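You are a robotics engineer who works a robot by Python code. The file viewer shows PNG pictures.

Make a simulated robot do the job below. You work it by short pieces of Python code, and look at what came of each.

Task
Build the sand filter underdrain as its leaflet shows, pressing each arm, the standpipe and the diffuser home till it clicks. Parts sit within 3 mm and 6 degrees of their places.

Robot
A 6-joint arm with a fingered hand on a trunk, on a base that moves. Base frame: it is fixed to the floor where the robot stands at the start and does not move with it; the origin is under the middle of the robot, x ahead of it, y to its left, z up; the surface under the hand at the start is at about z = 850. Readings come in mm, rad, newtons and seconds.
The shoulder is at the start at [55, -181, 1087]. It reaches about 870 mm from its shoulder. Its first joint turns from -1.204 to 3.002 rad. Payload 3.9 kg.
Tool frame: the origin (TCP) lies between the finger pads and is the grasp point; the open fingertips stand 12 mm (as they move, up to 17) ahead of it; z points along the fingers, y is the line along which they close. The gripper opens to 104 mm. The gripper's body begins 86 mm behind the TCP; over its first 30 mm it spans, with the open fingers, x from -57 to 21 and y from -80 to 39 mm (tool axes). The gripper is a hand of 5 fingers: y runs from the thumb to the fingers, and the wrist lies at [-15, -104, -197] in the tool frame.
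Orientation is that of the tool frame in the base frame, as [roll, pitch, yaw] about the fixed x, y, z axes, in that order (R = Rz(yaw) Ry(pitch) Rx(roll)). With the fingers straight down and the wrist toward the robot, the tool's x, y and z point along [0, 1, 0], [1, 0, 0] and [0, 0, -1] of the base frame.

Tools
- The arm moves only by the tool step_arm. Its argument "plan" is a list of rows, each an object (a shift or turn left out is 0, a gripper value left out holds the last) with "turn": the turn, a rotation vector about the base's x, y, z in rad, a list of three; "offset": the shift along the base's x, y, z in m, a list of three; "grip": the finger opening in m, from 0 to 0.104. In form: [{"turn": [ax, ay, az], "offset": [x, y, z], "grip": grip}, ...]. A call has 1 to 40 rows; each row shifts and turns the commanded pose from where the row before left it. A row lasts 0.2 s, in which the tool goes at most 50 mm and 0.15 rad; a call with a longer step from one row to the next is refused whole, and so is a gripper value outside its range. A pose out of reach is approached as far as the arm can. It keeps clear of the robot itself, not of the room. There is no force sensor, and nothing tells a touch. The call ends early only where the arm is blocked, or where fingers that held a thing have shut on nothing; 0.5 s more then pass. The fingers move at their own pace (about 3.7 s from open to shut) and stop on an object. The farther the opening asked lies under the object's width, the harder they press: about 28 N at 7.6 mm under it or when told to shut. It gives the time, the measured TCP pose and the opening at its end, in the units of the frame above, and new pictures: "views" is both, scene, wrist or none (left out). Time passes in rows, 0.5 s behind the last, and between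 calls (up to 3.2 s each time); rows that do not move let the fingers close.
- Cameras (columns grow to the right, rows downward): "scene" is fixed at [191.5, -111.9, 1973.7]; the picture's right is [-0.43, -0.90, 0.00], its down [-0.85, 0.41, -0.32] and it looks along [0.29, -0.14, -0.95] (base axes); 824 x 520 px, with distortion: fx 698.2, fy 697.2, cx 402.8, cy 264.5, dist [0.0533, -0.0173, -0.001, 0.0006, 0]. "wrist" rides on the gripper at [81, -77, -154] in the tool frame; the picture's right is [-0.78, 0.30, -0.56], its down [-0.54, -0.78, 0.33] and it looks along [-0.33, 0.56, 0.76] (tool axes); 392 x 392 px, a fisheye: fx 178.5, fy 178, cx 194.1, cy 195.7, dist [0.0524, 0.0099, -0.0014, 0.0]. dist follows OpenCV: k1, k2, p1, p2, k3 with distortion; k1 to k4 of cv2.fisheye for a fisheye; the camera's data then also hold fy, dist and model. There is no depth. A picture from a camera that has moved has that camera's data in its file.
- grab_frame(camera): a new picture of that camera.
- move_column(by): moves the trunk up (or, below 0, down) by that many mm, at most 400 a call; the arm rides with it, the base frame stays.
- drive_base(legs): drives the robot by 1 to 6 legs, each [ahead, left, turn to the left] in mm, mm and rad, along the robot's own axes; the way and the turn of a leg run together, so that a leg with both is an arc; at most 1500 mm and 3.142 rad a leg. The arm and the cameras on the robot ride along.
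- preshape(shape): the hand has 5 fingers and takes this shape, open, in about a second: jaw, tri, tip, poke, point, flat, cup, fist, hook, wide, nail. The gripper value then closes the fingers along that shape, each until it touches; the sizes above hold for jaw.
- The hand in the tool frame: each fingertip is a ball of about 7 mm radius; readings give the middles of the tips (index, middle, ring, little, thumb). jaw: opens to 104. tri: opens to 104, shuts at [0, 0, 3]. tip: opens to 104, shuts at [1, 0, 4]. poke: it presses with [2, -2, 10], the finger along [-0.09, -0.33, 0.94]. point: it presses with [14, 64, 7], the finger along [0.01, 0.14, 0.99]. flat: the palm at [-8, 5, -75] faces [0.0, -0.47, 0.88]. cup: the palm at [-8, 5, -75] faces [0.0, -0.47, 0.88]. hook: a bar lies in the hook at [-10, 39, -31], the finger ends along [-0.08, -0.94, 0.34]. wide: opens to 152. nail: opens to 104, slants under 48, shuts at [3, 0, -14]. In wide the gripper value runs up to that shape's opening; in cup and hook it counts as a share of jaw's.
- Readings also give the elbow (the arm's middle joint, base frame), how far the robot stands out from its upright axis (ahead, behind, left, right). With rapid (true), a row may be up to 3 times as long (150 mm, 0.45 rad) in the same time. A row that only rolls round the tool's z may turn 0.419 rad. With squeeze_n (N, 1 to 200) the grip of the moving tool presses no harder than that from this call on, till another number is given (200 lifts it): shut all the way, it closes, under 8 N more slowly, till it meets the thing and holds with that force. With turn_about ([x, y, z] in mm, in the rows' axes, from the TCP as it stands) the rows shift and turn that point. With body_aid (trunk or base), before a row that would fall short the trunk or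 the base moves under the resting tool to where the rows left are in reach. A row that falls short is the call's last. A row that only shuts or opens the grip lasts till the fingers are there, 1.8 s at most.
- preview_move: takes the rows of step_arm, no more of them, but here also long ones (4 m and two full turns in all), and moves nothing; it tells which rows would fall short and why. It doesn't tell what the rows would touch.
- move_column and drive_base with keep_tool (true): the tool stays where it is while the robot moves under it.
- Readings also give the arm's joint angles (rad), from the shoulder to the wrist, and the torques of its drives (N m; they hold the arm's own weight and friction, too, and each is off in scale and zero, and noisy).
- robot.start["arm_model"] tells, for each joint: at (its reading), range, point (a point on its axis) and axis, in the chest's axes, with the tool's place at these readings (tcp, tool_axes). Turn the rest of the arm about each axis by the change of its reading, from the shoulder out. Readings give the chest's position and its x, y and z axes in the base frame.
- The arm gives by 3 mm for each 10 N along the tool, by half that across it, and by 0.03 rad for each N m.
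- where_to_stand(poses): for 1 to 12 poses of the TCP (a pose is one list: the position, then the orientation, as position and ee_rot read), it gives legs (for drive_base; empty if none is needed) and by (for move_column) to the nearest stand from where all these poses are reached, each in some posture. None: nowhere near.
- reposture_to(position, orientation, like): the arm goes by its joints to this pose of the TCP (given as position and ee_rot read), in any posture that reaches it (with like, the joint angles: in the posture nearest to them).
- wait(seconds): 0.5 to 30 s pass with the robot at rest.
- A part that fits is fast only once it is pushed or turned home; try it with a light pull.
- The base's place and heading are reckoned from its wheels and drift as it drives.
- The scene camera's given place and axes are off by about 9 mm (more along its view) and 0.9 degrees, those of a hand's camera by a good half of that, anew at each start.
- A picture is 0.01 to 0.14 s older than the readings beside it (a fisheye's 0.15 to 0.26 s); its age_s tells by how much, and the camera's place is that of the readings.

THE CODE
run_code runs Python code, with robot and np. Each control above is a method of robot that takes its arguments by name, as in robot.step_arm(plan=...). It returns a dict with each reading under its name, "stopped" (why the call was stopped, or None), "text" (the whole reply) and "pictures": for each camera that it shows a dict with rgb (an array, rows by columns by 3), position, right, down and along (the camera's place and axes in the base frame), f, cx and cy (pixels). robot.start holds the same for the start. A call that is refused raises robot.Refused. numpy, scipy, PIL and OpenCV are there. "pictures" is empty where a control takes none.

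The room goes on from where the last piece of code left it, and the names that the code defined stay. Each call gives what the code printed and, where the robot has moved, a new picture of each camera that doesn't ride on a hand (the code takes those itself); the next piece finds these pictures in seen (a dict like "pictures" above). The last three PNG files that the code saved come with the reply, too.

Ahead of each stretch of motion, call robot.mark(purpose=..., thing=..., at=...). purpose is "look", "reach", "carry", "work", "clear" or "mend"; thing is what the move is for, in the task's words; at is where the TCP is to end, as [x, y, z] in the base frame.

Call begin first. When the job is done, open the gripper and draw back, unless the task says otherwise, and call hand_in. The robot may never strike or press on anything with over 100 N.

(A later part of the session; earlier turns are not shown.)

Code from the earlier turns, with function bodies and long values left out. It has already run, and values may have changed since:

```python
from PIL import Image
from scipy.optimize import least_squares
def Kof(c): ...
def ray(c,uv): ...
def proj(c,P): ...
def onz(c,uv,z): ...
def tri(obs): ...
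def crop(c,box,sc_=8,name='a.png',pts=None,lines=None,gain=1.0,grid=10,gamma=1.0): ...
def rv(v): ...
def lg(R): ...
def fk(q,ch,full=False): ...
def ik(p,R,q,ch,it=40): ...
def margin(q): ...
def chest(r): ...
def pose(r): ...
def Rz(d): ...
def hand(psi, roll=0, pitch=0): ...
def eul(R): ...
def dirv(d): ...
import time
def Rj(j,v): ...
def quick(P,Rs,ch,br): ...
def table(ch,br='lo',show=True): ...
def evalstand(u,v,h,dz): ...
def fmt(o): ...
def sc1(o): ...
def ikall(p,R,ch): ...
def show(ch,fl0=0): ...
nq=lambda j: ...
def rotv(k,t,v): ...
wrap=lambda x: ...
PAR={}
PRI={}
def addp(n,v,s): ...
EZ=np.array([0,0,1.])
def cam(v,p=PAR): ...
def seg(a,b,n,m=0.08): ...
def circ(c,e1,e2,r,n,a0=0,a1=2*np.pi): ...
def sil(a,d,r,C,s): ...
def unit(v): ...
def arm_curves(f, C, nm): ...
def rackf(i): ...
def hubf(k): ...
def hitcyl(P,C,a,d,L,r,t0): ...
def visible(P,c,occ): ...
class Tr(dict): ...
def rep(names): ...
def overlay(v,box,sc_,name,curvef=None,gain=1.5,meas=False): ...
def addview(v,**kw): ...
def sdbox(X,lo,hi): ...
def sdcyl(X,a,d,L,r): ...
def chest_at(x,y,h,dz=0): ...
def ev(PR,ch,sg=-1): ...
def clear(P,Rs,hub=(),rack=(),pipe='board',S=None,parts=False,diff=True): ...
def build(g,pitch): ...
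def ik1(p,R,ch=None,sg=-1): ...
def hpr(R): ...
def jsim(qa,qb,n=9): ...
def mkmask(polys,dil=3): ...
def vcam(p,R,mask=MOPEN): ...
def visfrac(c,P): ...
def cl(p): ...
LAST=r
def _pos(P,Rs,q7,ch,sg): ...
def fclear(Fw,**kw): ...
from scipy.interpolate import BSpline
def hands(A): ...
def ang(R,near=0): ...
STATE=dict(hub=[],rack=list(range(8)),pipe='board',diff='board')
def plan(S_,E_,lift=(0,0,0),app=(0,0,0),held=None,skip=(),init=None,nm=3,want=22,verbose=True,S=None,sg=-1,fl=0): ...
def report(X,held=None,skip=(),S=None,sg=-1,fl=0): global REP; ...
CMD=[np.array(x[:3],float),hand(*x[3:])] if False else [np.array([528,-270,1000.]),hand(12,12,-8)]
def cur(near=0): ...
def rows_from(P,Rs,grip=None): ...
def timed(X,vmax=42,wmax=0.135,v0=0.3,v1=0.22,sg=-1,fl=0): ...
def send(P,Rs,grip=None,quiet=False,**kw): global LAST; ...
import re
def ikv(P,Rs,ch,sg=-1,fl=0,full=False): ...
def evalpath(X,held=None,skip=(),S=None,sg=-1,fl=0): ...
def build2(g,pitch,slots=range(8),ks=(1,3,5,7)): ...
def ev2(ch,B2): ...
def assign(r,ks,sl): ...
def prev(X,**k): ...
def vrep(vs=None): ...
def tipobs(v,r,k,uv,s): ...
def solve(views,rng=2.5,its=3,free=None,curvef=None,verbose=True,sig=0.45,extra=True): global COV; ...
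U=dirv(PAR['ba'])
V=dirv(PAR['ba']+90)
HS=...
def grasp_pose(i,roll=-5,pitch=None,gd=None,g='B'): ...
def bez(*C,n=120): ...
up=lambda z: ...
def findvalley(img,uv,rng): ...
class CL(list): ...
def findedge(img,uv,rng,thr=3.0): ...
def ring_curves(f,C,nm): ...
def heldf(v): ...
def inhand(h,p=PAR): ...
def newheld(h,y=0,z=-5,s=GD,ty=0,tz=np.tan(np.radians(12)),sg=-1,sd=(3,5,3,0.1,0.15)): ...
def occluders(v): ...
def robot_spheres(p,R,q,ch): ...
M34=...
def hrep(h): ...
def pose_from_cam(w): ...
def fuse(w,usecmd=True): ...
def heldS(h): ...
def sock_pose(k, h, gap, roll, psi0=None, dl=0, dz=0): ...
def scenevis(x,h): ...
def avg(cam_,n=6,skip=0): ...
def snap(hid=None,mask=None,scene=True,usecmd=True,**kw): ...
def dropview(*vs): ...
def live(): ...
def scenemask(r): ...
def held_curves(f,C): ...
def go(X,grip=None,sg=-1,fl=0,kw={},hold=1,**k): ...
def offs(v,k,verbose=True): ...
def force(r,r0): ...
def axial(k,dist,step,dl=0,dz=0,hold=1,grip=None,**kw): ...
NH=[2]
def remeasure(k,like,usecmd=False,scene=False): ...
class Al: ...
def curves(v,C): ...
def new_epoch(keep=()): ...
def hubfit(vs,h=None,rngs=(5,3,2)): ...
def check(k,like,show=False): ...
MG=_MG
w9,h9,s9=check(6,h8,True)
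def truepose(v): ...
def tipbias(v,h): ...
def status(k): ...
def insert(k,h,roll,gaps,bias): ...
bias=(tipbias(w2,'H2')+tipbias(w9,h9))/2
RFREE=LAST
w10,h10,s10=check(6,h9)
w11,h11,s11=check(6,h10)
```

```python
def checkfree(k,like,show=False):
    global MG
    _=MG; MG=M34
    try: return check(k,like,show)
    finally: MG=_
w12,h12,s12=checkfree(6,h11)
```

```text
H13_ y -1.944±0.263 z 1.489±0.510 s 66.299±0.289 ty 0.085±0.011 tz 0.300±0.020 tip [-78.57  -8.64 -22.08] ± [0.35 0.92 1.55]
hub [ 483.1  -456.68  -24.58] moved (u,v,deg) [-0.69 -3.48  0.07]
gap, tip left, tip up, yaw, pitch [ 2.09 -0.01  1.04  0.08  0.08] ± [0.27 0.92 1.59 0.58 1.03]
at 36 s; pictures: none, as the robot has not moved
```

```python
STATE['hub']=[6]; Z0=4.0
def pick(i,roll=-5,pitch=12,gd=None,g='B',lift=None,near=0,init=None,run=True):
    Gp=grasp_pose(i,roll,pitch,gd,g); Gp[:3]+=[0.6,0.3,-0.4]; S_=cur(near)
    lift=tuple(unit(-CMD[1][:,2]+EZ*0.6)*40) if lift is None else lift
    Rg=hand(Gp[3],roll,0); X=plan(S_,Gp,lift=lift,app=tuple(unit(-Rg[:,2]+EZ*0.3)*42),init=init); assert prev(X)
    if not run: return X
    assert REP['q']>0.02 and min(REP['cl'].values())>=-2 and min(REP['cl'].get('pipe',99),REP['cl']['shelf'])>10
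    robot.mark(purpose='reach',thing='arm',at=cl(Gp[:3]))
    go(X,grip=34,hold=0,v1=0.12)
    r=send([CMD[0]],[CMD[1]],grip=0,quiet=True); print(r['grip_width'],r['fingertips']); STATE['rack'].remove(i)
pick(1)
newheld('N',1,1.5,65.5,0.07,0.212)
def carry_plan(k,roll,h='N',psi0=None,init=None,near=0,app=None,lift=(0,0,32),gap=24,nm=3):
    E=sock_pose(k,h,gap,roll,psi0); D=hubf(k)(PAR)[1]
    X=plan(cur(near),E,lift=lift,app=tuple(-D*4+EZ*4) if app is None else app,held=heldS(h),init=init,nm=nm); prev(X); return X
X=carry_plan(4,-3,nm=4)
Y=timed(X); q,ql,o=evalpath(Y,heldS('N'))
for j in range(0,len(Y),2): print(Y[j],round(ql[j],2),{k:int(v[j]) for k,v in o.items() if v[j]<35})
```

```text
path: qual 0.08 (at 0.11) jump 0.02 len 344 zmax 953 {'hub': 18, 'table': 11, 'pipe': 36, 'h6': -2, 'r1': 0, 'r2': 8}
t 40.8 21 rows; pos [ 500.3 -133.7  882.4] err [0.13 0.86 0.25] mrad [ 5.68  2.29 -3.51] grip 35.2  ["joints allow a turn about the tool's z of: [1.222, -0.698]"]
14.6 [[3.8, 14.1, 4.1], [-11.1, 13.0, 4.2], [-28.7, 13.5, 0.2], [-41.7, 16.1, -12.1], [-0.7, -17.1, 3.5]]
path: qual -0.09 (at 0.57) jump 0.07 len 505 zmax 983 {'shelf': 17, 'hub': 18, 'table': 11, 'pipe': 24, 'h6': 39, 'r2': 8, 'Hhub': 4, 'Htable': 8, 'Hpipe': 26, 'Hh6': 12, 'Hr2': 20}
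[ 500.43 -134.5   899.97   65.28   -4.77   12.04] 0.51 {'table': 29, 'r2': 19, 'Htable': 26, 'Hr2': 29}
[ 510.54 -132.71  904.9    57.85    4.45   13.92] 0.35 {'table': 31, 'r2': 16, 'Htable': 30, 'Hr2': 23}
[ 514.51 -135.22  913.79   45.08   11.5    16.96] 0.28 {'r2': 21, 'Hr2': 24}
[ 512.58 -145.45  936.68   31.05   13.02   20.75] 0.35 {}
[ 515.05 -167.26  958.53   17.71   11.22   25.93] 0.43 {}
[ 523.65 -196.46  972.16    7.21    7.72   31.71] 0.3 {}
[ 534.51 -225.71  979.     -0.77    4.1    36.76] 0.16 {'pipe': 30, 'Hh6': 29}
[ 548.31 -259.98  982.34   -9.15    0.1    41.65] 0.06 {'pipe': 29, 'Hh6': 17}
[ 563.94 -297.28  981.47  -18.1    -3.72   45.49] 0.05 {'Hpipe': 30, 'Hh6': 13}
[ 578.8  -332.24  976.4   -26.97   -6.54   47.25] -0.01 {'Hpipe': 28, 'Hh6': 21}
[ 592.35 -364.31  967.55  -36.02   -8.19   46.75] -0.05 {'Hhub': 31, 'Hh6': 33}
[ 610.18 -408.2   949.4   -50.23   -8.93   42.61] 0.14 {'hub': 23, 'Hhub': 24}
[ 622.93 -443.5   931.12  -63.51   -8.35   36.52] 0.35 {'hub': 18, 'Hhub': 26, 'Htable': 32}
[ 630.49 -472.38  915.56  -76.36   -7.12   29.62] 0.48 {'hub': 23, 'Hhub': 29, 'Htable': 24}
[ 630.42 -494.6   906.89  -89.29   -5.66   22.63] 0.53 {'table': 32, 'Hhub': 27, 'Htable': 23}
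[ 621.36 -507.48  907.52 -101.25   -4.2    16.46] 0.39 {'shelf': 21, 'pipe': 31, 'Hhub': 18, 'Htable': 29}
[ 610.81 -511.83  911.51 -108.87   -3.22   12.65] 0.31 {'shelf': 17, 'pipe': 24, 'Hhub': 9}
at 42 s; pictures: scene
```

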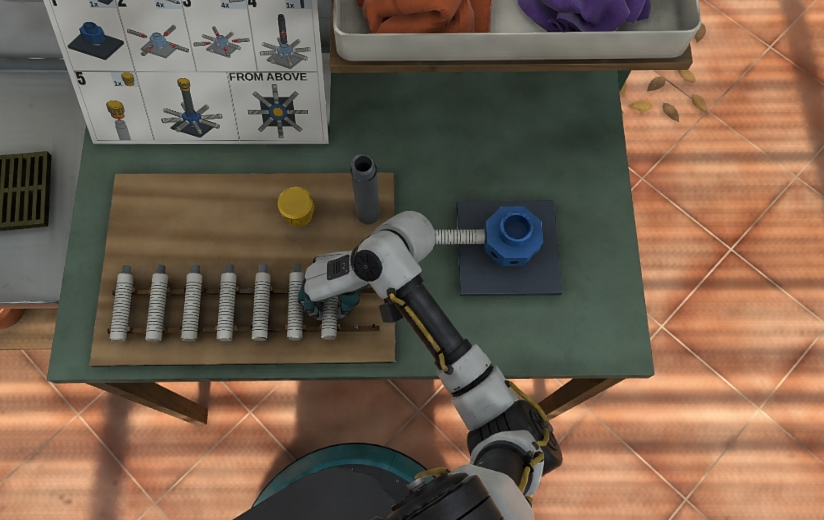

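```python
_clear1=clear
def clear(P,Rs,hub=(),rack=(),pipe='board',S=None,parts=False,diff=True):
    S=HS if S is None else S; o=_clear1(P,Rs,hub,rack,pipe,S,True,diff); X=P[:,None]+np.einsum('nij,sj->nsi',Rs,S[:,:3]); u_=dirv(PAR['ba']); B=np.c_[u_,np.cross(EZ,u_),EZ]
    T=(X-rackf(0)(PAR)[0])@B
    o['rail']=(np.minimum(sdbox(T,np.array([-27,-17,-30]),np.array([-20,410,-2])),sdbox(T,np.array([-92,-17,-30]),np.array([-85,410,-2])))-S[:,3]).min(1)
    T=T-SHL
    o['shelf']=(np.minimum(sdbox(T,np.array([0,-515,0]),np.array([400,0,19])),sdbox(T,np.array([3,-510,19]),np.array([400,-5,85])))-S[:,3]).min(1)
    return o if parts else np.min(list(o.values()),0)
SHL=(np.array([756.67,-272.06,1119.2])-rackf(0)(PAR)[0])@np.c_[U,V,EZ]
def plan(S_,E_,lift=(0,0,0),app=(0,0,0),held=None,skip=(),init=None,nm=3,want=20,verbose=True,S=None,sg=-1,fl=0,tries=4):
    S_=np.array(S_,float); E_=np.array(E_,float); pad=lambda v:np.r_[v,np.zeros(6-len(v))]
    pre=[S_]+([S_+pad(lift)*0.6,S_+pad(lift)] if np.any(lift) else []); post=([E_+pad(app),E_+pad(app)*0.6] if np.any(app) else [])+[E_]
    M0=np.linspace(pre[-1],post[0],nm+2)[1:-1] if init is None else np.array(init,float); n=len(pre)+len(post)+len(M0)
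    kn=np.r_[0,0,0,np.linspace(0,1,n-2),1,1,1]; t=np.linspace(0,1,56); B=BSpline(kn,np.eye(n),3)(t); Wt=np.array([1,1,1,3,5,7.])
    _,qe,oe=evalpath(np.array([S_,E_]),held,skip,S,sg,fl)
    def res(m):
        C=np.vstack([pre,m.reshape(-1,6),post]); X=B@C; q,ql,o=evalpath(X,held,skip,S,sg,fl); Cw=C*Wt
        d0=np.linalg.norm(X[:,:3]-S_[:3],axis=1); d1=np.linalg.norm(X[:,:3]-E_[:3],axis=1)
        r=[np.diff(Cw,1,0).ravel()*0.08,np.diff(Cw,2,0).ravel()*0.08,np.maximum(np.minimum(0.12,np.minimum(qe[0]-0.02+d0*0.0005,qe[1]-0.02+d1*0.0005))-ql,0)*400,np.maximum(abs(np.diff(q,axis=0)).max(1)-0.25,0)*20]
        for k,v in o.items():
            w=want*(1.6 if k[-4:] in('pipe','helf') else 0.8); sl=0.7 if k.endswith('rail') else (0.08 if k[-4:] in('pipe','helf') else 0.15)
            r.append(np.maximum(np.minimum(w,np.minimum(oe[k][0]+sl*d0,oe[k][1]+sl*d1))-v,0)*2)
        return np.concatenate(r)
    best=None; rs=np.random.RandomState(1)
    for tr in range(tries):
        s=least_squares(res,(M0+(tr>0)*(rs.randn(6)*[30,30,15,10,12,8]+[0,0,25,0,0,0])).ravel(),x_scale=np.tile(20/Wt,len(M0)),max_nfev=30,ftol=2e-3)
        if best is None or s.cost<best.cost: best=s
        if np.abs(s.fun[(2*n-3)*6:]).max()<8: break
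    X=BSpline(kn,np.vstack([pre,best.x.reshape(-1,6),post]),3)(np.linspace(0,1,240))
    if verbose: report(X,held,skip,S,sg,fl)
    return X
def showpath(X,held=None,step=3,**k):
    Y=timed(X); q,ql,o=evalpath(Y,held,**k); print(len(Y),'rows')
    for j in range(0,len(Y),step): print(Y[j].round(),round(ql[j],2),{k:int(v[j]) for k,v in o.items() if v[j]<30})
t0=time.time()
X=carry_plan(4,-3,init=[[505,-200,945,35,5,12],[525,-320,975,-10,15,12],[560,-410,975,-55,12,12],[610,-470,935,-90,3,12]]); showpath(X,heldS('N'),2); print(time.time()-t0)
S4=avg('scene',4); crop(S4,(430,200,550,275),10,'a.png',gain=1.4);
```

```text
path: qual 0.19 (at 0.39) jump 0.03 len 436 zmax 951 {'shelf': 13, 'hub': 39, 'table': 11, 'pipe': 24, 'h6': 15, 'r2': 8, 'rail': 3, 'Hhub': 4, 'Htable': 8, 'Hh6': 16, 'Hr2': 26, 'Hrail': -6}
27 rows
[ 500. -135.  900.   65.   -5.   12.] 0.52 {'table': 29, 'r2': 19, 'rail': 14, 'Htable': 26, 'Hrail': 9}
[ 507. -171.  925.   54.   -6.   10.] 0.43 {}
[ 518. -219.  938.   39.   -7.    8.] 0.29 {}
[ 531. -262.  946.   26.   -8.    6.] 0.21 {'Hh6': 16}
[ 545. -301.  950.   13.   -9.    4.] 0.19 {'h6': 23, 'Hh6': 18}
[ 562. -344.  950.   -2.   -9.    3.] 0.24 {'h6': 16, 'Hh6': 16}
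[ 578. -384.  945.  -18.  -10.    3.] 0.32 {'h6': 28, 'Hhub': 23}
[ 592. -419.  936.  -33.   -9.    3.] 0.4 {'Hhub': 17}
[ 601. -447.  924.  -48.   -9.    4.] 0.46 {'Hhub': 14}
[ 607. -471.  914.  -64.   -8.    5.] 0.5 {'Hhub': 14}
[ 610. -489.  908.  -79.   -7.    7.] 0.53 {'Hhub': 12}
[ 610. -502.  908.  -94.   -5.    9.] 0.43 {'shelf': 26, 'Hhub': 8}
[ 609. -509.  911. -105.   -4.   11.] 0.34 {'shelf': 15, 'pipe': 25, 'Hhub': 7}
[ 606. -512.  910. -111.   -3.   12.] 0.3 {'shelf': 15, 'pipe': 24, 'Hhub': 4}
2.9591710567474365
at 42 s; pictures: scene, a.png
```

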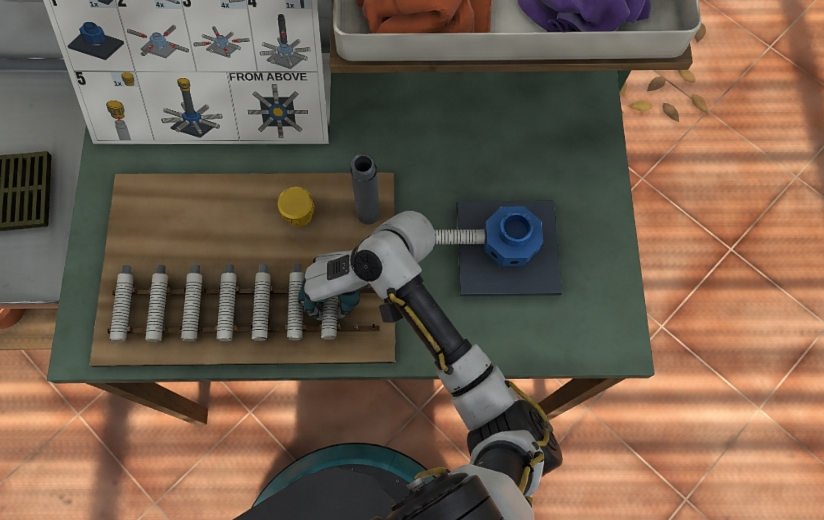

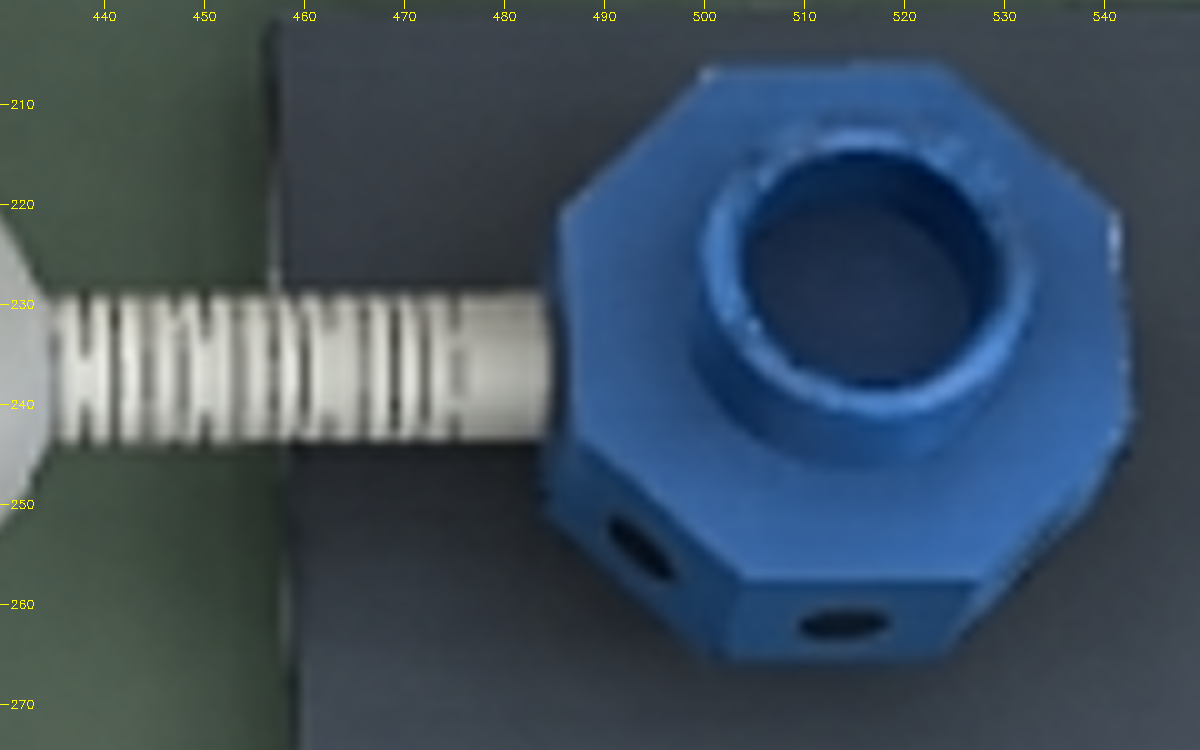

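```python
robot.mark(purpose='carry',thing='arm',at=cl(X[-1,:3]))
r=go(X,hold=0,v1=0.1); print(r['fingertips'])
```

```text
t 49.1 28 rows; pos [ 605.7 -510.7  910.2] err [0.18 0.83 0.65] mrad [ 3.03 -5.31  3.64] grip 13.6  ["joints allow a turn about the tool's z of: [0.698, -2.967]"]
[[4.7, 15.6, 4.1], [-11.1, 13.0, 4.2], [-27.9, 11.7, 0.3], [-42.9, 13.0, -12.8], [-0.4, -16.0, 1.9]]
at 49 s; pictures: scene
```

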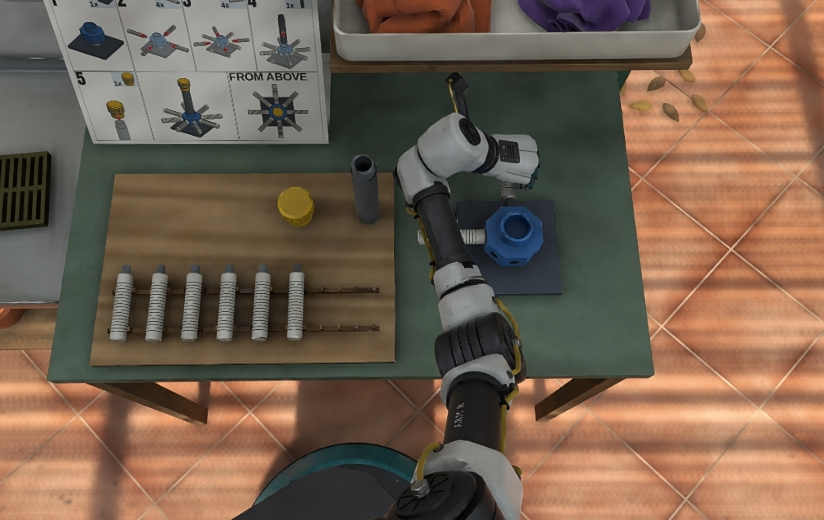

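```python
w,h,s=check(4,'N'); vrep([w]); print(tipbias(w,h))
Image.fromarray(np.hstack([overlay(w,(0,0,392,392),2,None),overlay(w,(140,180,238,278),8,None)])).save('b.png')
```

```text
H14_ y -0.359±0.265 z 0.702±0.516 s 66.020±0.308 ty 0.075±0.005 tz 0.211±0.011 tip [-80.04  -6.36 -16.17] ± [0.18 0.31 0.75]
hub [ 483.45 -456.73  -24.39] moved (u,v,deg) [-0.36 -3.37  0.26]
gap, tip left, tip up, yaw, pitch [23.58 -2.17  0.39 -0.33 -0.33] ± [0.36 0.37 0.81 0.34 0.6 ]
36 [ 0.7   0.23 -0.53] [ 0.25 -1.17 -0.16]
[ 0.93  0.4  -0.17]
at 49 s; pictures: b.png
```

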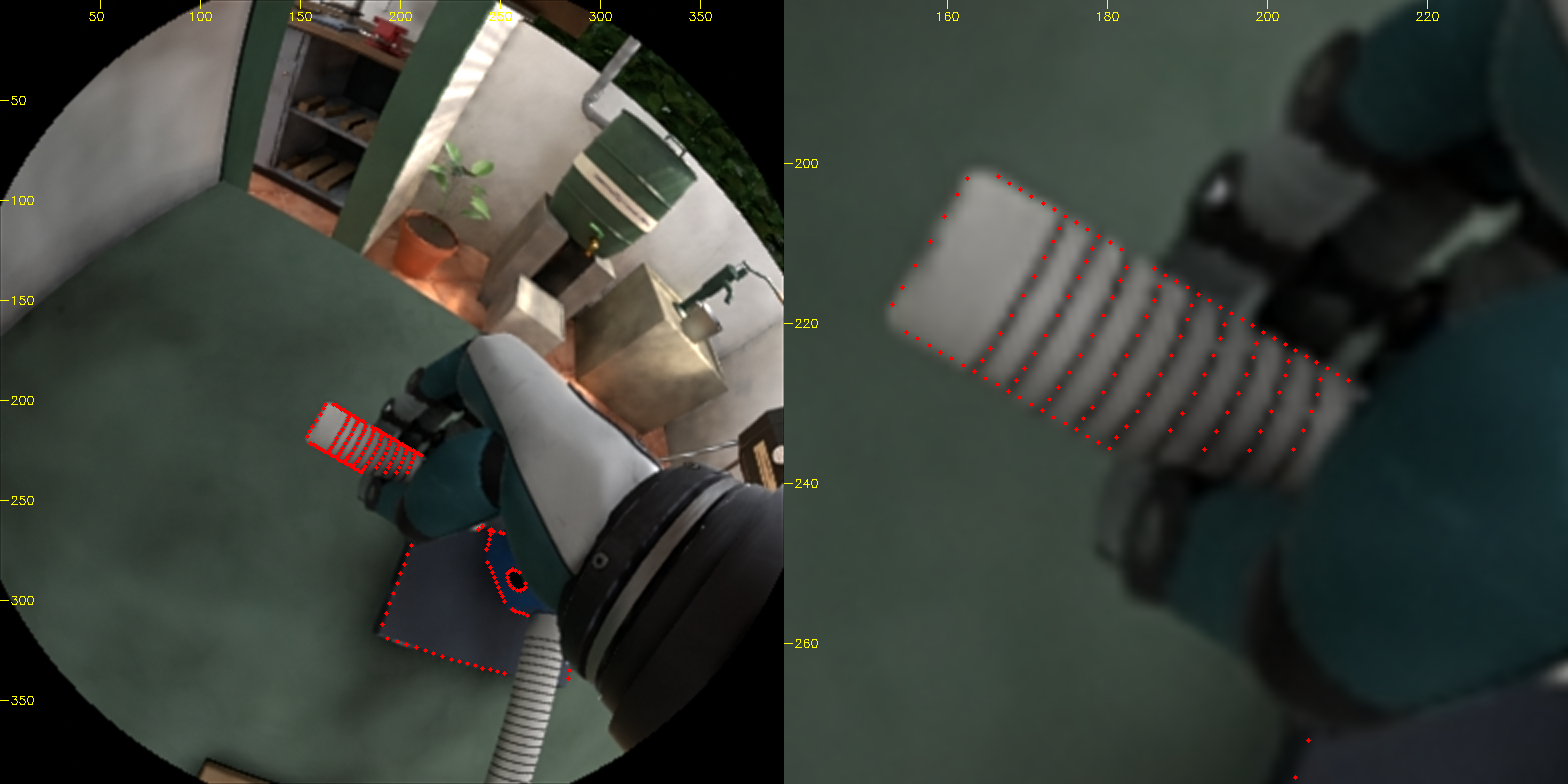

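```python
def seat(k,w,h,roll,deep=-8):
    global RFREE,bias
    RFREE=LAST; bias=tipbias(w,h)*0.8; psi=cur()[3]
    robot.mark(purpose='work',thing='arm',at=cl(sock_pose(k,h,2,roll)[:3]))
    e=insert(k,h,roll,[21.5,19,16.5,13.5,10],bias)
    if abs(e[0])>2.2: print('blocked at the mouth'); return False
    e=insert(k,h,roll,[6,2.5,-1,-4,-6.5,deep],bias); global WP; WP=LAST
    e=insert(k,h,roll,[-3.5,0.5,3,4.5],bias)
    if e[0]<1.6: print('did not hold'); return False
    robot.mark(purpose='clear',thing='arm',at=cl(CMD[0]+[0,0,40]))
    send([CMD[0]],[CMD[1]],grip=34,quiet=True); return True
ok=seat(4,w,h,-3)
```

```text
t 50.5 err (in,left,up) [ 0.67  0.23 -0.49] F [-1.49  1.13 -1.95] grip 13.5
t 52.1 err (in,left,up) [-6.75  0.86 -0.19] F [16.76  1.83  2.01] grip 12.6
t 53.1 err (in,left,up) [ 4.56  0.09 -1.09] F [-7.03  4.04 -0.1 ] grip 12.8
at 54 s; pictures: scene
```

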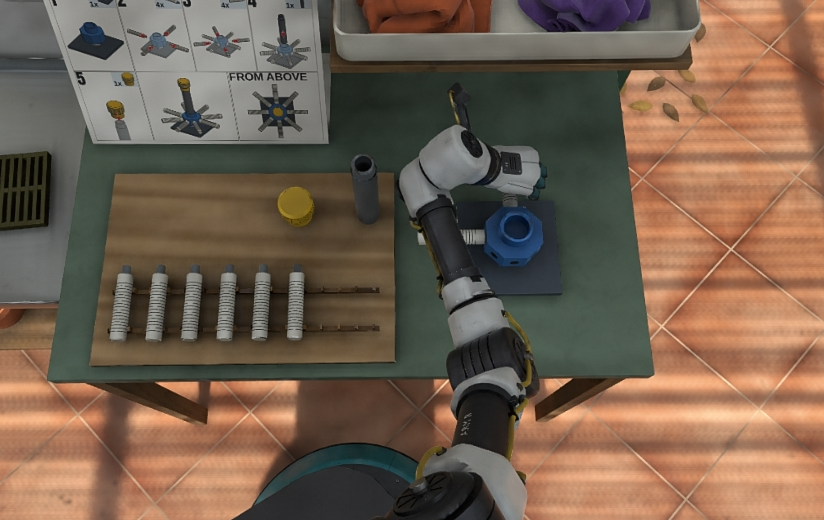

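```python
w_,h_,s_=(checkfree if ok else check)(4,h)
```

```text
H15_ y -0.442±0.271 z 0.392±0.603 s 68.259±0.354 ty 0.084±0.007 tz 0.222±0.016 tip [-81.99  -7.37 -17.77] ± [0.23 0.45 1.23]
hub [ 483.1  -456.47  -24.46] moved (u,v,deg) [-0.78 -3.28  0.19]
gap, tip left, tip up, yaw, pitch [ 1.55 -0.8   1.65 -0.7   0.93] ± [0.38 0.49 1.35 0.43 0.88]
at 54 s; pictures: none, as the robot has not moved
```

```python
STATE['hub']=[6,4]
def seat(k,w,h,roll,deep=-8):
    global RFREE,bias
    RFREE=LAST; bias=tipbias(w,h)*0.8
    robot.mark(purpose='work',thing='arm',at=cl(sock_pose(k,h,2,roll)[:3]))
    e=insert(k,h,roll,[21.5,19,16.5,13.5,10],bias)
    if abs(e[0])>2.2: print('blocked at the mouth'); return False
    e=insert(k,h,roll,[6,2.5,-1,-4,-6.5,deep],bias); g=min(4.5,deep-e[0]+4.8)
    e=insert(k,h,roll,[deep+4.5,g-3.5,g-1.2,g],bias)
    if e[0]<1.5: print('did not hold'); return False
    robot.mark(purpose='clear',thing='arm',at=cl(CMD[0]+[0,0,40]))
    send([CMD[0]],[CMD[1]],grip=34,quiet=True); return True
D=hubf(4)(PAR)[1]
X=pick(2,near=-115,lift=tuple(EZ*38+D*14),run=False); showpath(X,step=2)
```

```text
path: qual 0.11 (at 0.39) jump 0.04 len 484 zmax 953 {'shelf': 7, 'hub': 15, 'table': 11, 'pipe': 29, 'h6': 15, 'h4': -1, 'r2': 0, 'r3': 8, 'rail': 3}
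28 rows
[ 583. -502.  924. -110.   -3.   12.] 0.41 {'shelf': 8, 'hub': 17, 'h4': 2}
[ 574. -483.  944.  -99.   -3.   13.] 0.41 {'hub': 15, 'h4': 12}
[ 569. -460.  949.  -84.   -4.   15.] 0.45 {'hub': 15, 'h4': 15}
[ 564. -435.  951.  -69.   -4.   16.] 0.39 {'hub': 15, 'h4': 22}
[ 560. -408.  952.  -54.   -5.   18.] 0.3 {'hub': 17}
[ 554. -377.  953.  -38.   -5.   19.] 0.2 {'hub': 24, 'h6': 22}
[ 547. -339.  953.  -23.   -4.   19.] 0.14 {'h6': 21}
[ 540. -303.  951.  -10.   -4.   19.] 0.15 {'h6': 18}
[ 534. -271.  949.    1.   -3.   19.] 0.19 {'h6': 21}
[ 528. -235.  946.   14.   -3.   18.] 0.26 {}
[ 523. -193.  942.   30.   -3.   17.] 0.37 {}
[ 521. -148.  935.   45.   -3.   15.] 0.49 {}
[ 522. -106.  924.   59.   -4.   13.] 0.46 {'r2': 20}
[523. -85. 895.  65.  -5.  12.] 0.41 {'table': 24, 'r2': 3, 'r3': 16, 'rail': 10}
at 54 s; pictures: scene
```

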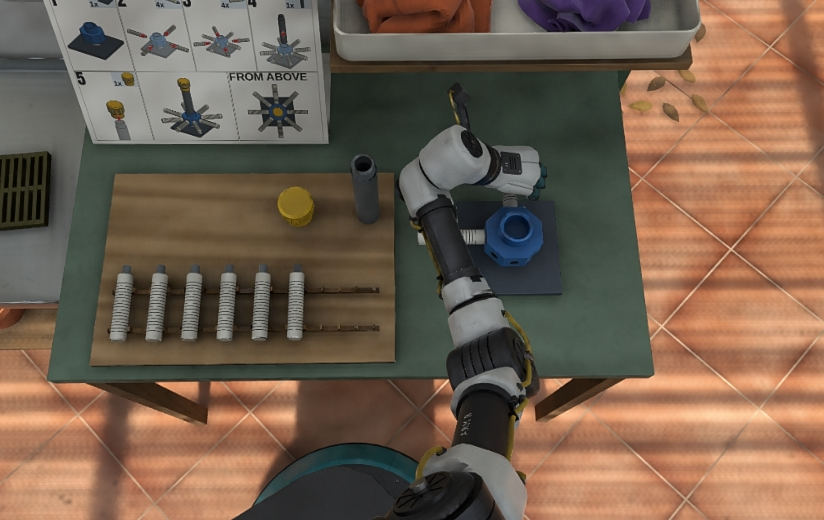

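```python
pick(2,near=-115,lift=tuple(EZ*38+D*14)+(0,0,7))
newheld('N',0.3,0.7,65.7,0.072,0.211)
X=carry_plan(2,22,psi0=155,nm=4); showpath(X,heldS('N'),2)
```

```text
path: qual 0.16 (at 0.45) jump 0.04 len 491 zmax 965 {'shelf': 12, 'hub': 14, 'table': 11, 'pipe': 29, 'h6': 24, 'h4': -1, 'r2': 0, 'r3': 8, 'rail': 3}
t 61.2 29 rows; pos [523.2 -85.8 882.9] err [-0.48 -2.11  0.75] mrad [3.98 0.86 1.7 ] grip 34.2  ["joints allow a turn about the tool's z of: [0.698, -0.698]"]
17.0 [[6.5, 15.7, 4.0], [-11.5, 15.4, 4.0], [-27.7, 14.2, 0.9], [-42.3, 15.7, -13.2], [1.1, -16.3, 1.7]]
path: qual 0.11 (at 0.64) jump 0.02 len 574 zmax 953 {'hub': 20, 'table': 11, 'r3': 8, 'rail': 3, 'Hhub': 4, 'Htable': 9, 'Hr3': 27, 'Hrail': -6}
18 rows
[523. -84. 899.  66.  -5.  12.] 0.4 {'table': 29, 'r3': 19, 'rail': 14, 'Htable': 26, 'Hrail': 10}
[ 506. -125.  922.   77.   -3.   10.] 0.3 {}
[ 482. -185.  932.   92.   -1.    8.] 0.21 {}
[ 457. -251.  941.  107.    1.    7.] 0.15 {}
[ 432. -326.  947.  121.    3.    6.] 0.12 {}
[ 410. -405.  952.  135.    4.    5.] 0.12 {'hub': 23}
[ 396. -486.  953.  148.    7.    6.] 0.11 {'Hhub': 15}
[ 401. -558.  940.  157.   13.    9.] 0.14 {'Hhub': 11}
[ 421. -579.  917.  160.   20.   13.] 0.19 {'Hhub': 7}
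at 63 s; pictures: scene
```

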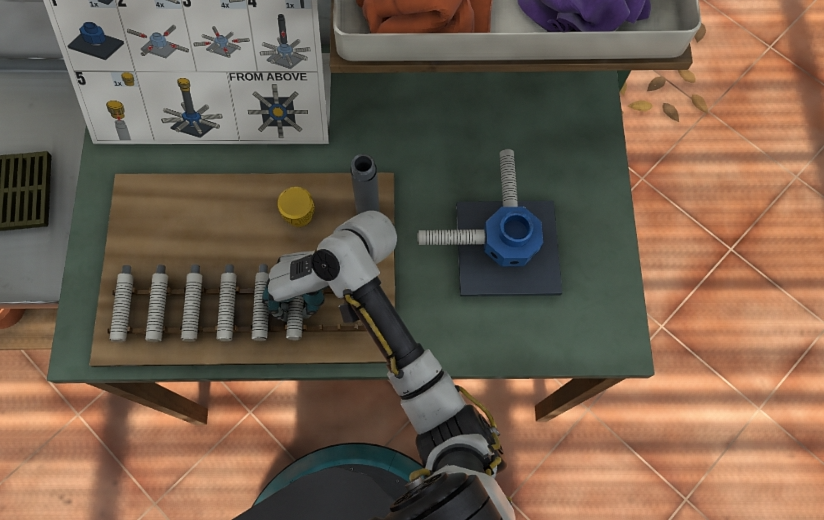

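```python
def carry(X):
    assert REP['q']>0.02
    robot.mark(purpose='carry',thing='arm',at=cl(X[-1,:3])); return go(X,hold=0,v1=0.1)
r=carry(X)
```

```text
t 67.1 19 rows; pos [ 426.7 -580.1  908. ] err [-0.69 -1.15 -0.88] mrad [ 0.59 -3.25  0.27] grip 15.7  ["joints allow a turn about the tool's z of: [1.047, -0.349]"]
at 67 s; pictures: scene
```

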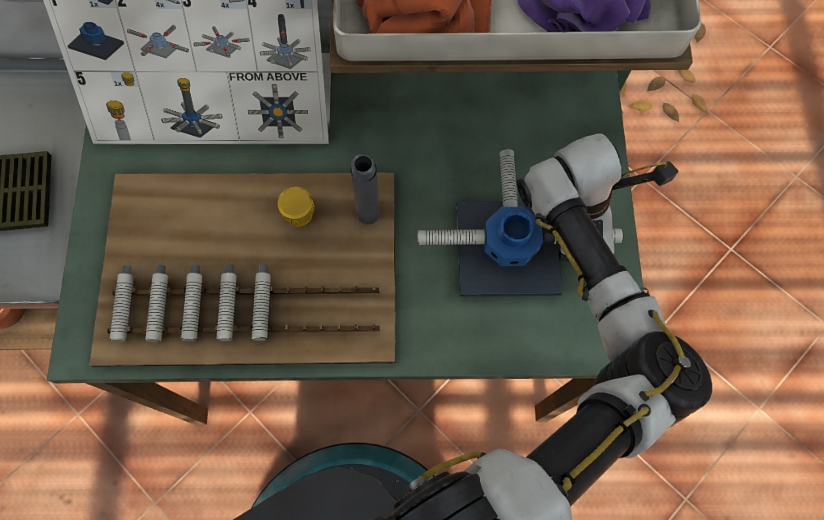

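```python
def pre(k,like='N'):
    w,h,s=check(k,like); vrep([w]); print('bias',tipbias(w,h))
    Image.fromarray(np.hstack([overlay(w,(120,170,320,370),3,None),overlay(s,(400,140,640,340),3,None)])).save('b%d.png'%NH[0]); return w,h,s
w,h,s=pre(2)
```

```text
H16_ y 0.036±0.248 z 2.029±0.455 s 65.330±0.263 ty 0.073±0.006 tz 0.199±0.012 tip [-79.57  -5.77 -13.79] ± [0.18 0.5  0.91]
hub [ 483.28 -456.34  -24.26] moved (u,v,deg) [-0.67 -3.09  0.39]
gap, tip left, tip up, yaw, pitch [25.86 -0.05 -2.17 -0.56 -0.42] ± [0.35 0.44 1.04 0.31 0.69]
40 [ 0.01  0.31 -0.  ] [ 0.13 -0.04 -0.1 ]
bias [-1.21 -0.62 -0.26]
at 67 s; pictures: b16.png
```

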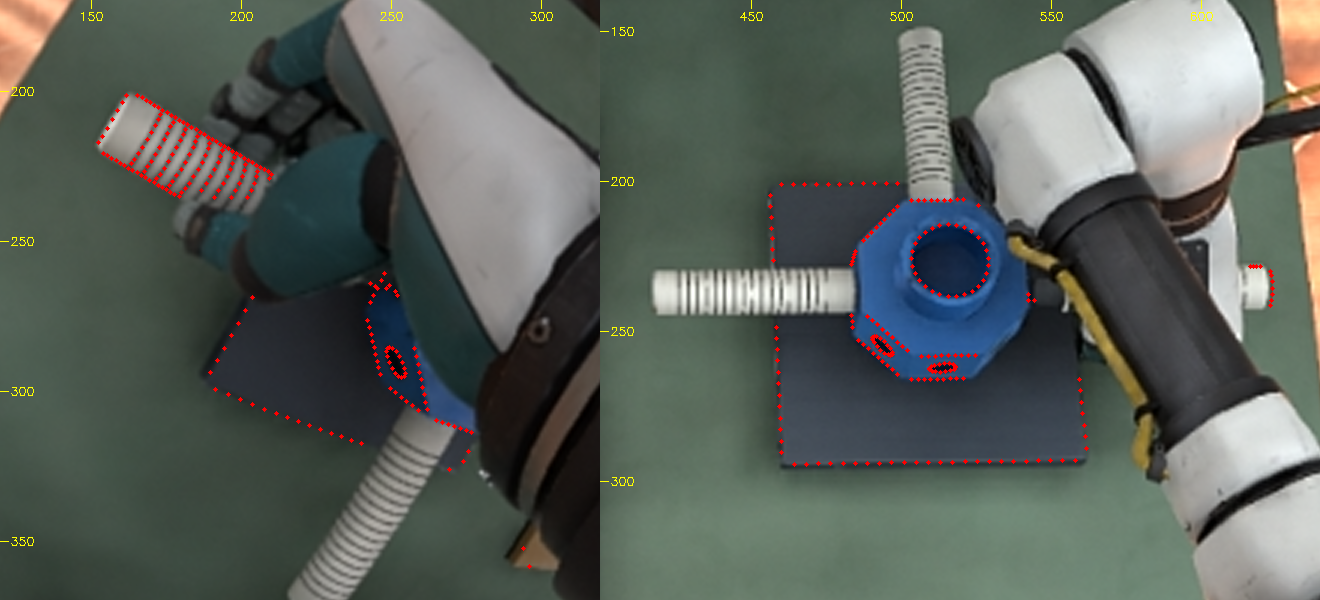

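```python
PRI[h+'tz']=(0.21,0.008); hubfit([w,s],h,(2,2)); hrep(h); offs(w,2)
ok=seat(2,w,h,22)
```

```text
hub [ 483.29 -456.34  -24.25] moved (u,v,deg) [-0.66 -3.09  0.4 ]
H16_ y 0.057±0.236 z 2.069±0.443 s 65.465±0.214 ty 0.077±0.004 tz 0.209±0.007 tip [-79.52  -6.08 -14.51] ± [0.18 0.43 0.6 ]
gap, tip left, tip up, yaw, pitch [25.77 -0.04 -1.41 -0.56  0.1 ] ± [0.32 0.42 0.73 0.31 0.39]
t 68.5 err (in,left,up) [-0.28 -0.83 -0.32] F [0.42 0.78 0.04] grip 15.7
t 69.9 err (in,left,up) [-9.16  0.1   0.28] F [18.38  1.26 -0.69] grip 15.6
t 70.8 err (in,left,up) [ 0.57 -0.81  0.08] F [-1.23 -2.04 -2.39] grip 15.8
did not hold
at 71 s; pictures: scene
```

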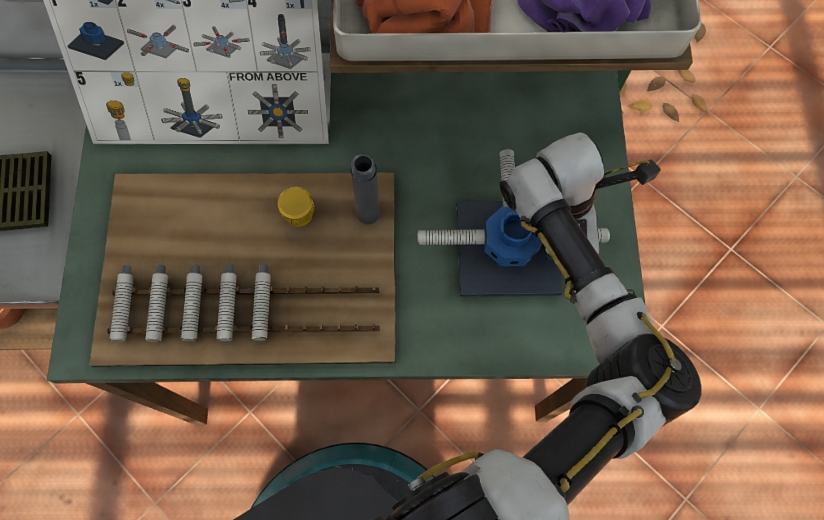

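```python
w_,h_,s_=(checkfree if ok else check)(2,h)
```

```text
H17_ y 0.704±0.247 z 2.358±0.430 s 64.745±0.255 ty 0.079±0.007 tz 0.208±0.014 tip [-78.82  -5.48 -14.05] ± [0.2  0.68 1.15]
hub [ 483.35 -456.59  -24.31] moved (u,v,deg) [-0.5  -3.29  0.34]
gap, tip left, tip up, yaw, pitch [2.31 0.67 0.24 0.16 0.13] ± [0.34 0.5  1.33 0.37 0.86]
at 71 s; pictures: none, as the robot has not moved
```

```python
e=insert(2,h,22,[6,7],bias)
ok=e[0]>1.8
if ok:
    robot.mark(purpose='clear',thing='arm',at=cl(CMD[0]+[0,0,40])); send([CMD[0]],[CMD[1]],grip=34,quiet=True)
```

```text
t 71.4 err (in,left,up) [ 2.7  -0.7   0.08] F [-6.63 -0.61 -2.77] grip 15.8
at 72 s; pictures: scene
```

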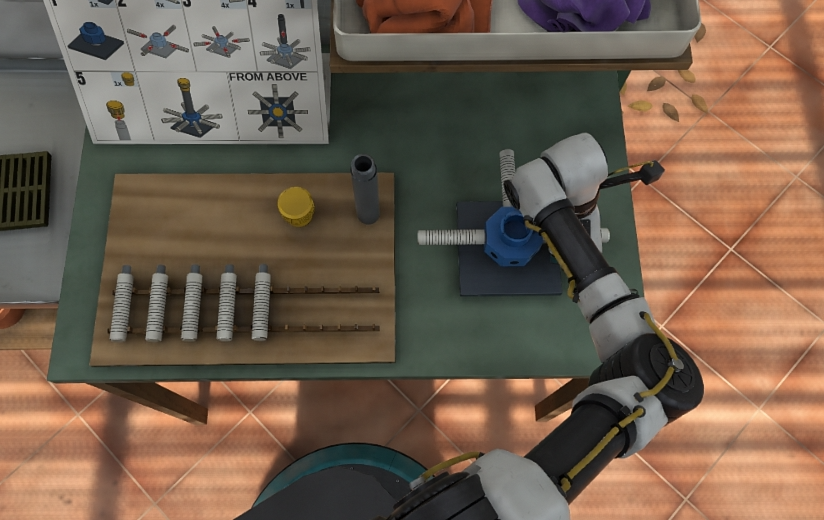

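```python
w_,h_,s_=(checkfree if ok else check)(2,h_)
```

```text
H18_ y 0.480±0.269 z 0.567±0.552 s 70.996±0.308 ty 0.078±0.008 tz 0.226±0.013 tip [-84.61  -6.14 -18.53] ± [0.23 0.69 1.08]
hub [ 483.39 -456.25  -24.27] moved (u,v,deg) [-0.6  -2.97  0.38]
gap, tip left, tip up, yaw, pitch [1.53 1.16 2.12 0.26 0.87] ± [0.34 0.74 1.14 0.45 0.73]
at 72 s; pictures: none, as the robot has not moved
```

```python
STATE['hub']=[6,4,2]
def seat(k,w,h,roll,deep=-8):
    global RFREE,bias
    RFREE=LAST; bias=tipbias(w,h)*0.8
    robot.mark(purpose='work',thing='arm',at=cl(sock_pose(k,h,2,roll)[:3]))
    e=insert(k,h,roll,[21.5,19,16.5,13.5,10],bias)
    if abs(e[0])>2.2: print('blocked at the mouth'); return False
    e=insert(k,h,roll,[6,2.5,-1,-4,-6.5,deep],bias); g=min(7,deep-e[0]+5.3)
    e=insert(k,h,roll,[deep+4.5,g-3.5,g-1.2,g],bias)
    if e[0]<1.5: print('did not hold'); return False
    robot.mark(purpose='clear',thing='arm',at=cl(CMD[0]+[0,0,40]))
    send([CMD[0]],[CMD[1]],grip=34,quiet=True); return True
def pre(k,like='N'):
    w,h,s=check(k,like)
    if abs(PAR[h+'tz']-PAR[like+'tz'])<0.035: PRI[h+'tz']=(PAR[like+'tz'],0.009); hubfit([w,s],h,(2,2)); offs(w,k)
    print('bias',tipbias(w,h))
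    Image.fromarray(np.hstack([overlay(w,(110,160,310,360),3,None),overlay(s,(400,140,640,340),3,None)])).save('b%d.png'%NH[0]); return w,h,s
pick(3,near=155)
X=carry_plan(0,-32,psi0=65,near=65); showpath(X,heldS('N'),3)
X2=carry_plan(0,44,psi0=65,near=65); showpath(X2,heldS('N'),3)
```

```text
path: qual 0.12 (at 0.20) jump 0.02 len 607 zmax 967 {'hub': 15, 'table': 11, 'h2': -1, 'r3': 0, 'r4': 8, 'rail': 3}
t 76.9 20 rows; pos [545.8 -32.6 882.4] err [-1.09  0.02  0.25] mrad [-3.   -0.48 -0.06] grip 35.7  ["joints allow a turn about the tool's z of: [0.524, -0.698]"]
15.9 [[6.1, 15.0, 4.2], [-10.6, 13.1, 3.7], [-27.2, 13.8, 1.2], [-41.7, 14.6, -11.9], [1.0, -17.0, 1.6]]
path: qual 0.12 (at 0.70) jump 0.02 len 438 zmax 914 {'hub': 33, 'table': 11, 'r4': 8, 'rail': 3, 'Hhub': 4, 'Htable': 9, 'Hh6': 31, 'Hr4': 27, 'Hrail': -6}
15 rows
[547. -33. 899.  65.  -5.  12.] 0.32 {'table': 28, 'r4': 19, 'rail': 14, 'Htable': 26, 'Hrail': 9}
[ 506. -113.  914.   67.  -11.   12.] 0.55 {'rail': 26, 'Hrail': 23}
[ 462. -201.  912.   69.  -18.   11.] 0.28 {'rail': 28, 'Hrail': 20}
[ 415. -294.  910.   70.  -25.   11.] 0.13 {}
[ 369. -380.  911.   71.  -31.   10.] 0.13 {'Hhub': 10}
path: qual 0.15 (at 0.47) jump 0.01 len 438 zmax 918 {'hub': 39, 'table': 11, 'r4': 8, 'rail': 3, 'Hhub': 4, 'Htable': 9, 'Hh6': 36, 'Hr4': 27, 'Hrail': -6}
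14 rows
[547. -33. 899.  65.  -5.  12.] 0.31 {'table': 28, 'r4': 19, 'rail': 13, 'Htable': 25, 'Hrail': 9}
[ 502. -116.  917.   67.    6.   13.] 0.19 {'rail': 28, 'Hrail': 25}
[ 448. -221.  917.   69.   20.   14.] 0.15 {'rail': 24}
[ 394. -325.  915.   70.   34.   15.] 0.24 {}
[ 361. -392.  912.   71.   43.   16.] 0.21 {'table': 27, 'Hhub': 7}
at 78 s; pictures: scene
```

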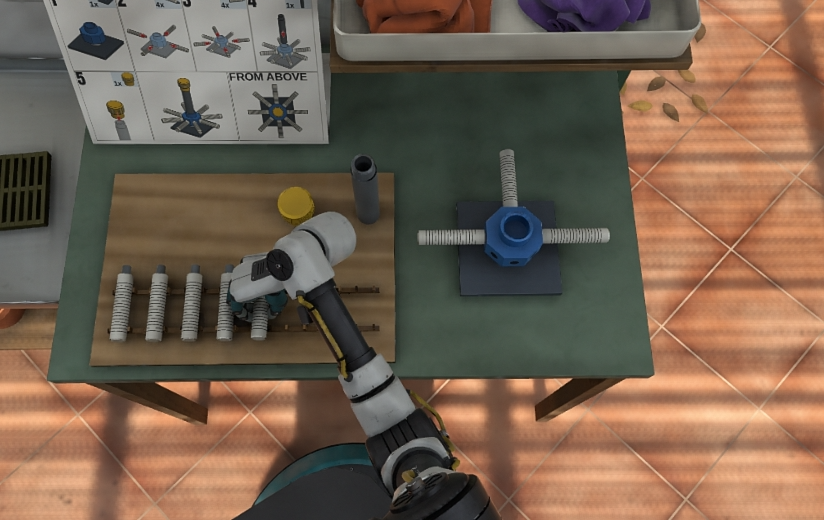

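```python
r=carry(X)
```

```text
t 82.4 15 rows; pos [ 360.7 -401.1  908. ] err [ 0.23  0.4  -0.57] mrad [-0.16  5.11  0.01] grip 14.9  ["joints allow a turn about the tool's z of: [0.349, -0.524]"]
at 82 s; pictures: scene
```

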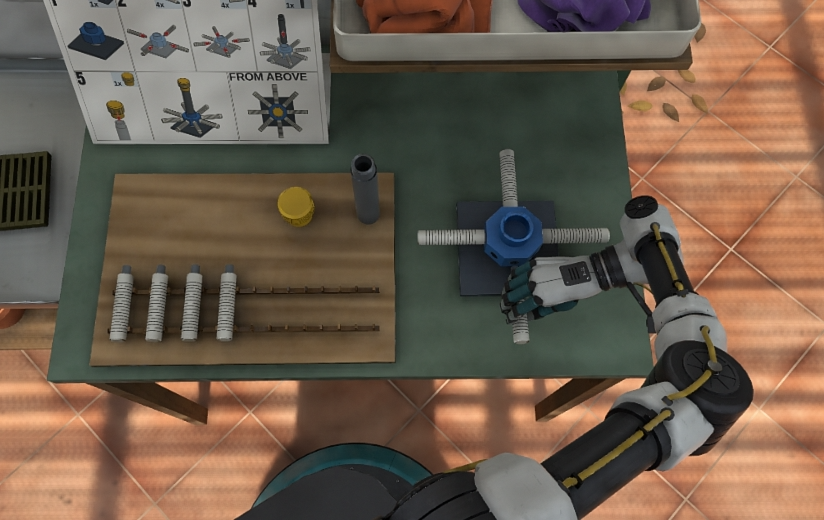

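```python
w,h,s=pre(0)
```

```text
H19_ y -0.964±0.187 z 0.930±0.312 s 65.818±0.155 ty 0.066±0.005 tz 0.179±0.007 tip [-80.37  -6.29 -13.44] ± [0.14 0.48 0.68]
hub [ 483.31 -456.21  -24.6 ] moved (u,v,deg) [-0.7  -2.96  0.05]
gap, tip left, tip up, yaw, pitch [23.18 -1.2  -5.05  1.32 -1.67] ± [0.28 0.66 0.63 0.42 0.35]
hub [ 483.32 -456.22  -24.59] moved (u,v,deg) [-0.68 -2.97  0.06]
gap, tip left, tip up, yaw, pitch [23.04 -1.91 -3.7   0.86 -0.97] ± [0.27 0.54 0.53 0.36 0.28]
bias [-0.17 -1.78 -2.07]
at 82 s; pictures: b19.png
```

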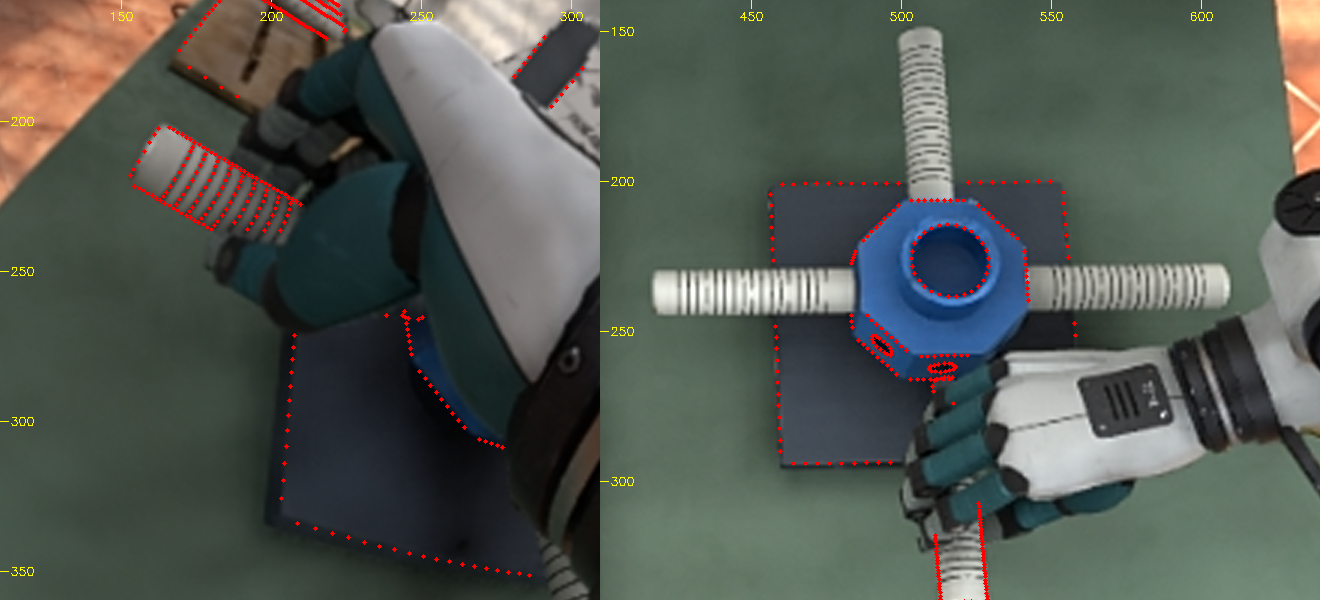

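```python
def gsolve(its=2,vs=None):
    vs=vs or live(); ids=set(v['id'] for v in vs); hs=tuple(set(v['hid'] for v in vs if v.get('hid')))
    def fr(n):
        m=re.match(r'v(\d+)[tr]\d',n)
        if m: return int(m.group(1)) in ids
        if n[0] in 'HN': return n.startswith(hs)
        return True
    solve(vs,2,its,fr,verbose=False)
PRI[h+'tz']=(0.21,0.05)
t0=time.time(); gsolve(3); print(time.time()-t0)
rep('st0 st1 st2 wt0 wt1 wt2 wr0 wr1 wr2 hx hy pa ha ps pz oz hz0 hz1 az aL rg0 rgp'); hrep(h); offs(w,0); print(tipbias(w,h)); vrep([v for v in live()][-12:])
for v in (w,s):
    d_={}
    for nm,m,rs_ in v['meas']: d_.setdefault(nm,[]).extend(rs_)
    print({k:(len(x),round(float(np.mean(x)),2),round(float(np.std(x)),2)) for k,x in d_.items()})
Image.fromarray(np.hstack([overlay(w,(140,180,240,280),8,None),overlay(s,(485,250,555,350),8,None),crop(s,(485,250,555,350),8,None,gain=1.7,grid=20)])).save('c.png')
```

```text
13.78374433517456
st0 0.03±1.36; st1 -2.02±1.40; st2 -8.36±1.06; wt0 3.17±0.25; wt1 -1.81±0.29; wt2 -5.05±0.40; wr0 -0.0001±0.0008; wr1 -0.0055±0.0006; wr2 -0.0034±0.0010; hx 482.98±0.21; hy -456.51±0.20; pa -24.63±0.25; ha -24.63±0.25; ps 84.66±0.11; pz 863.38±0.52; oz 909.51±0.48; hz0 890.83±0.48; hz1 929.94±0.48; az 879.54±0.46; aL 108.91±0.22; rg0 15.40±0.14; rgp 5.00±0.01
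H19_ y -1.080±0.260 z -0.151±0.460 s 66.029±0.257 ty 0.067±0.005 tz 0.181±0.008 tip [-80.54  -6.47 -14.73] ± [0.25 0.51 0.79]
gap, tip left, tip up, yaw, pitch [22.68 -1.28 -5.02  1.29 -1.56] ± [0.34 0.68 0.67 0.43 0.36]
[-0.1  -1.41 -1.82]
36 [ 0.49 -0.18 -0.39] [-0.19 -0.83  0.18]
38 [0.01 0.26 0.01] [ 0.28  0.08 -0.17]
40 [ 0.05  0.11 -0.08] [-0.2   0.   -0.08]
42 [-0.31  0.98  0.17] [0.8  0.45 0.65]
44 [-0.35 -0.22 -0.4 ] [-0.65  0.69  0.28]
46 [-0.24 -1.04 -0.64] [ 0.    0.72 -2.19]
{'plate': (16, 0.33, 0.28), 'board': (29, -0.06, 0.24), 'hubbot': (18, 0.22, 0.13), 'armside': (84, 0.12, 0.61), 'armsp': (1, 1.02, 0.0), 'armsh': (2, -0.43, 0.1), 'armbk': (7, -0.4, 0.22), 'pipe': (14, 0.23, 0.15), 'heldbk': (7, 0.09, 0.55), 'heldtip': (2, -0.42, 0.02), 'heldside': (48, -0.16, 0.72), 'heldring': (70, -0.0, 0.11)}
{'plate': (56, 0.11, 0.41), 'hubtop': (53, 0.16, 0.23), 'hubv': (4, -1.26, 0.43), 'hubbot': (19, 0.24, 0.48), 'hole': (34, -0.05, 0.2), 'colin': (30, -0.08, 0.33), 'heldsp': (1, -0.55, 0.0), 'heldsh': (2, -0.77, 0.69), 'heldbk': (7, -0.27, 0.2), 'heldtip': (6, 0.25, 0.92), 'heldside': (48, 0.05, 0.49)}
at 82 s; pictures: c.png
```

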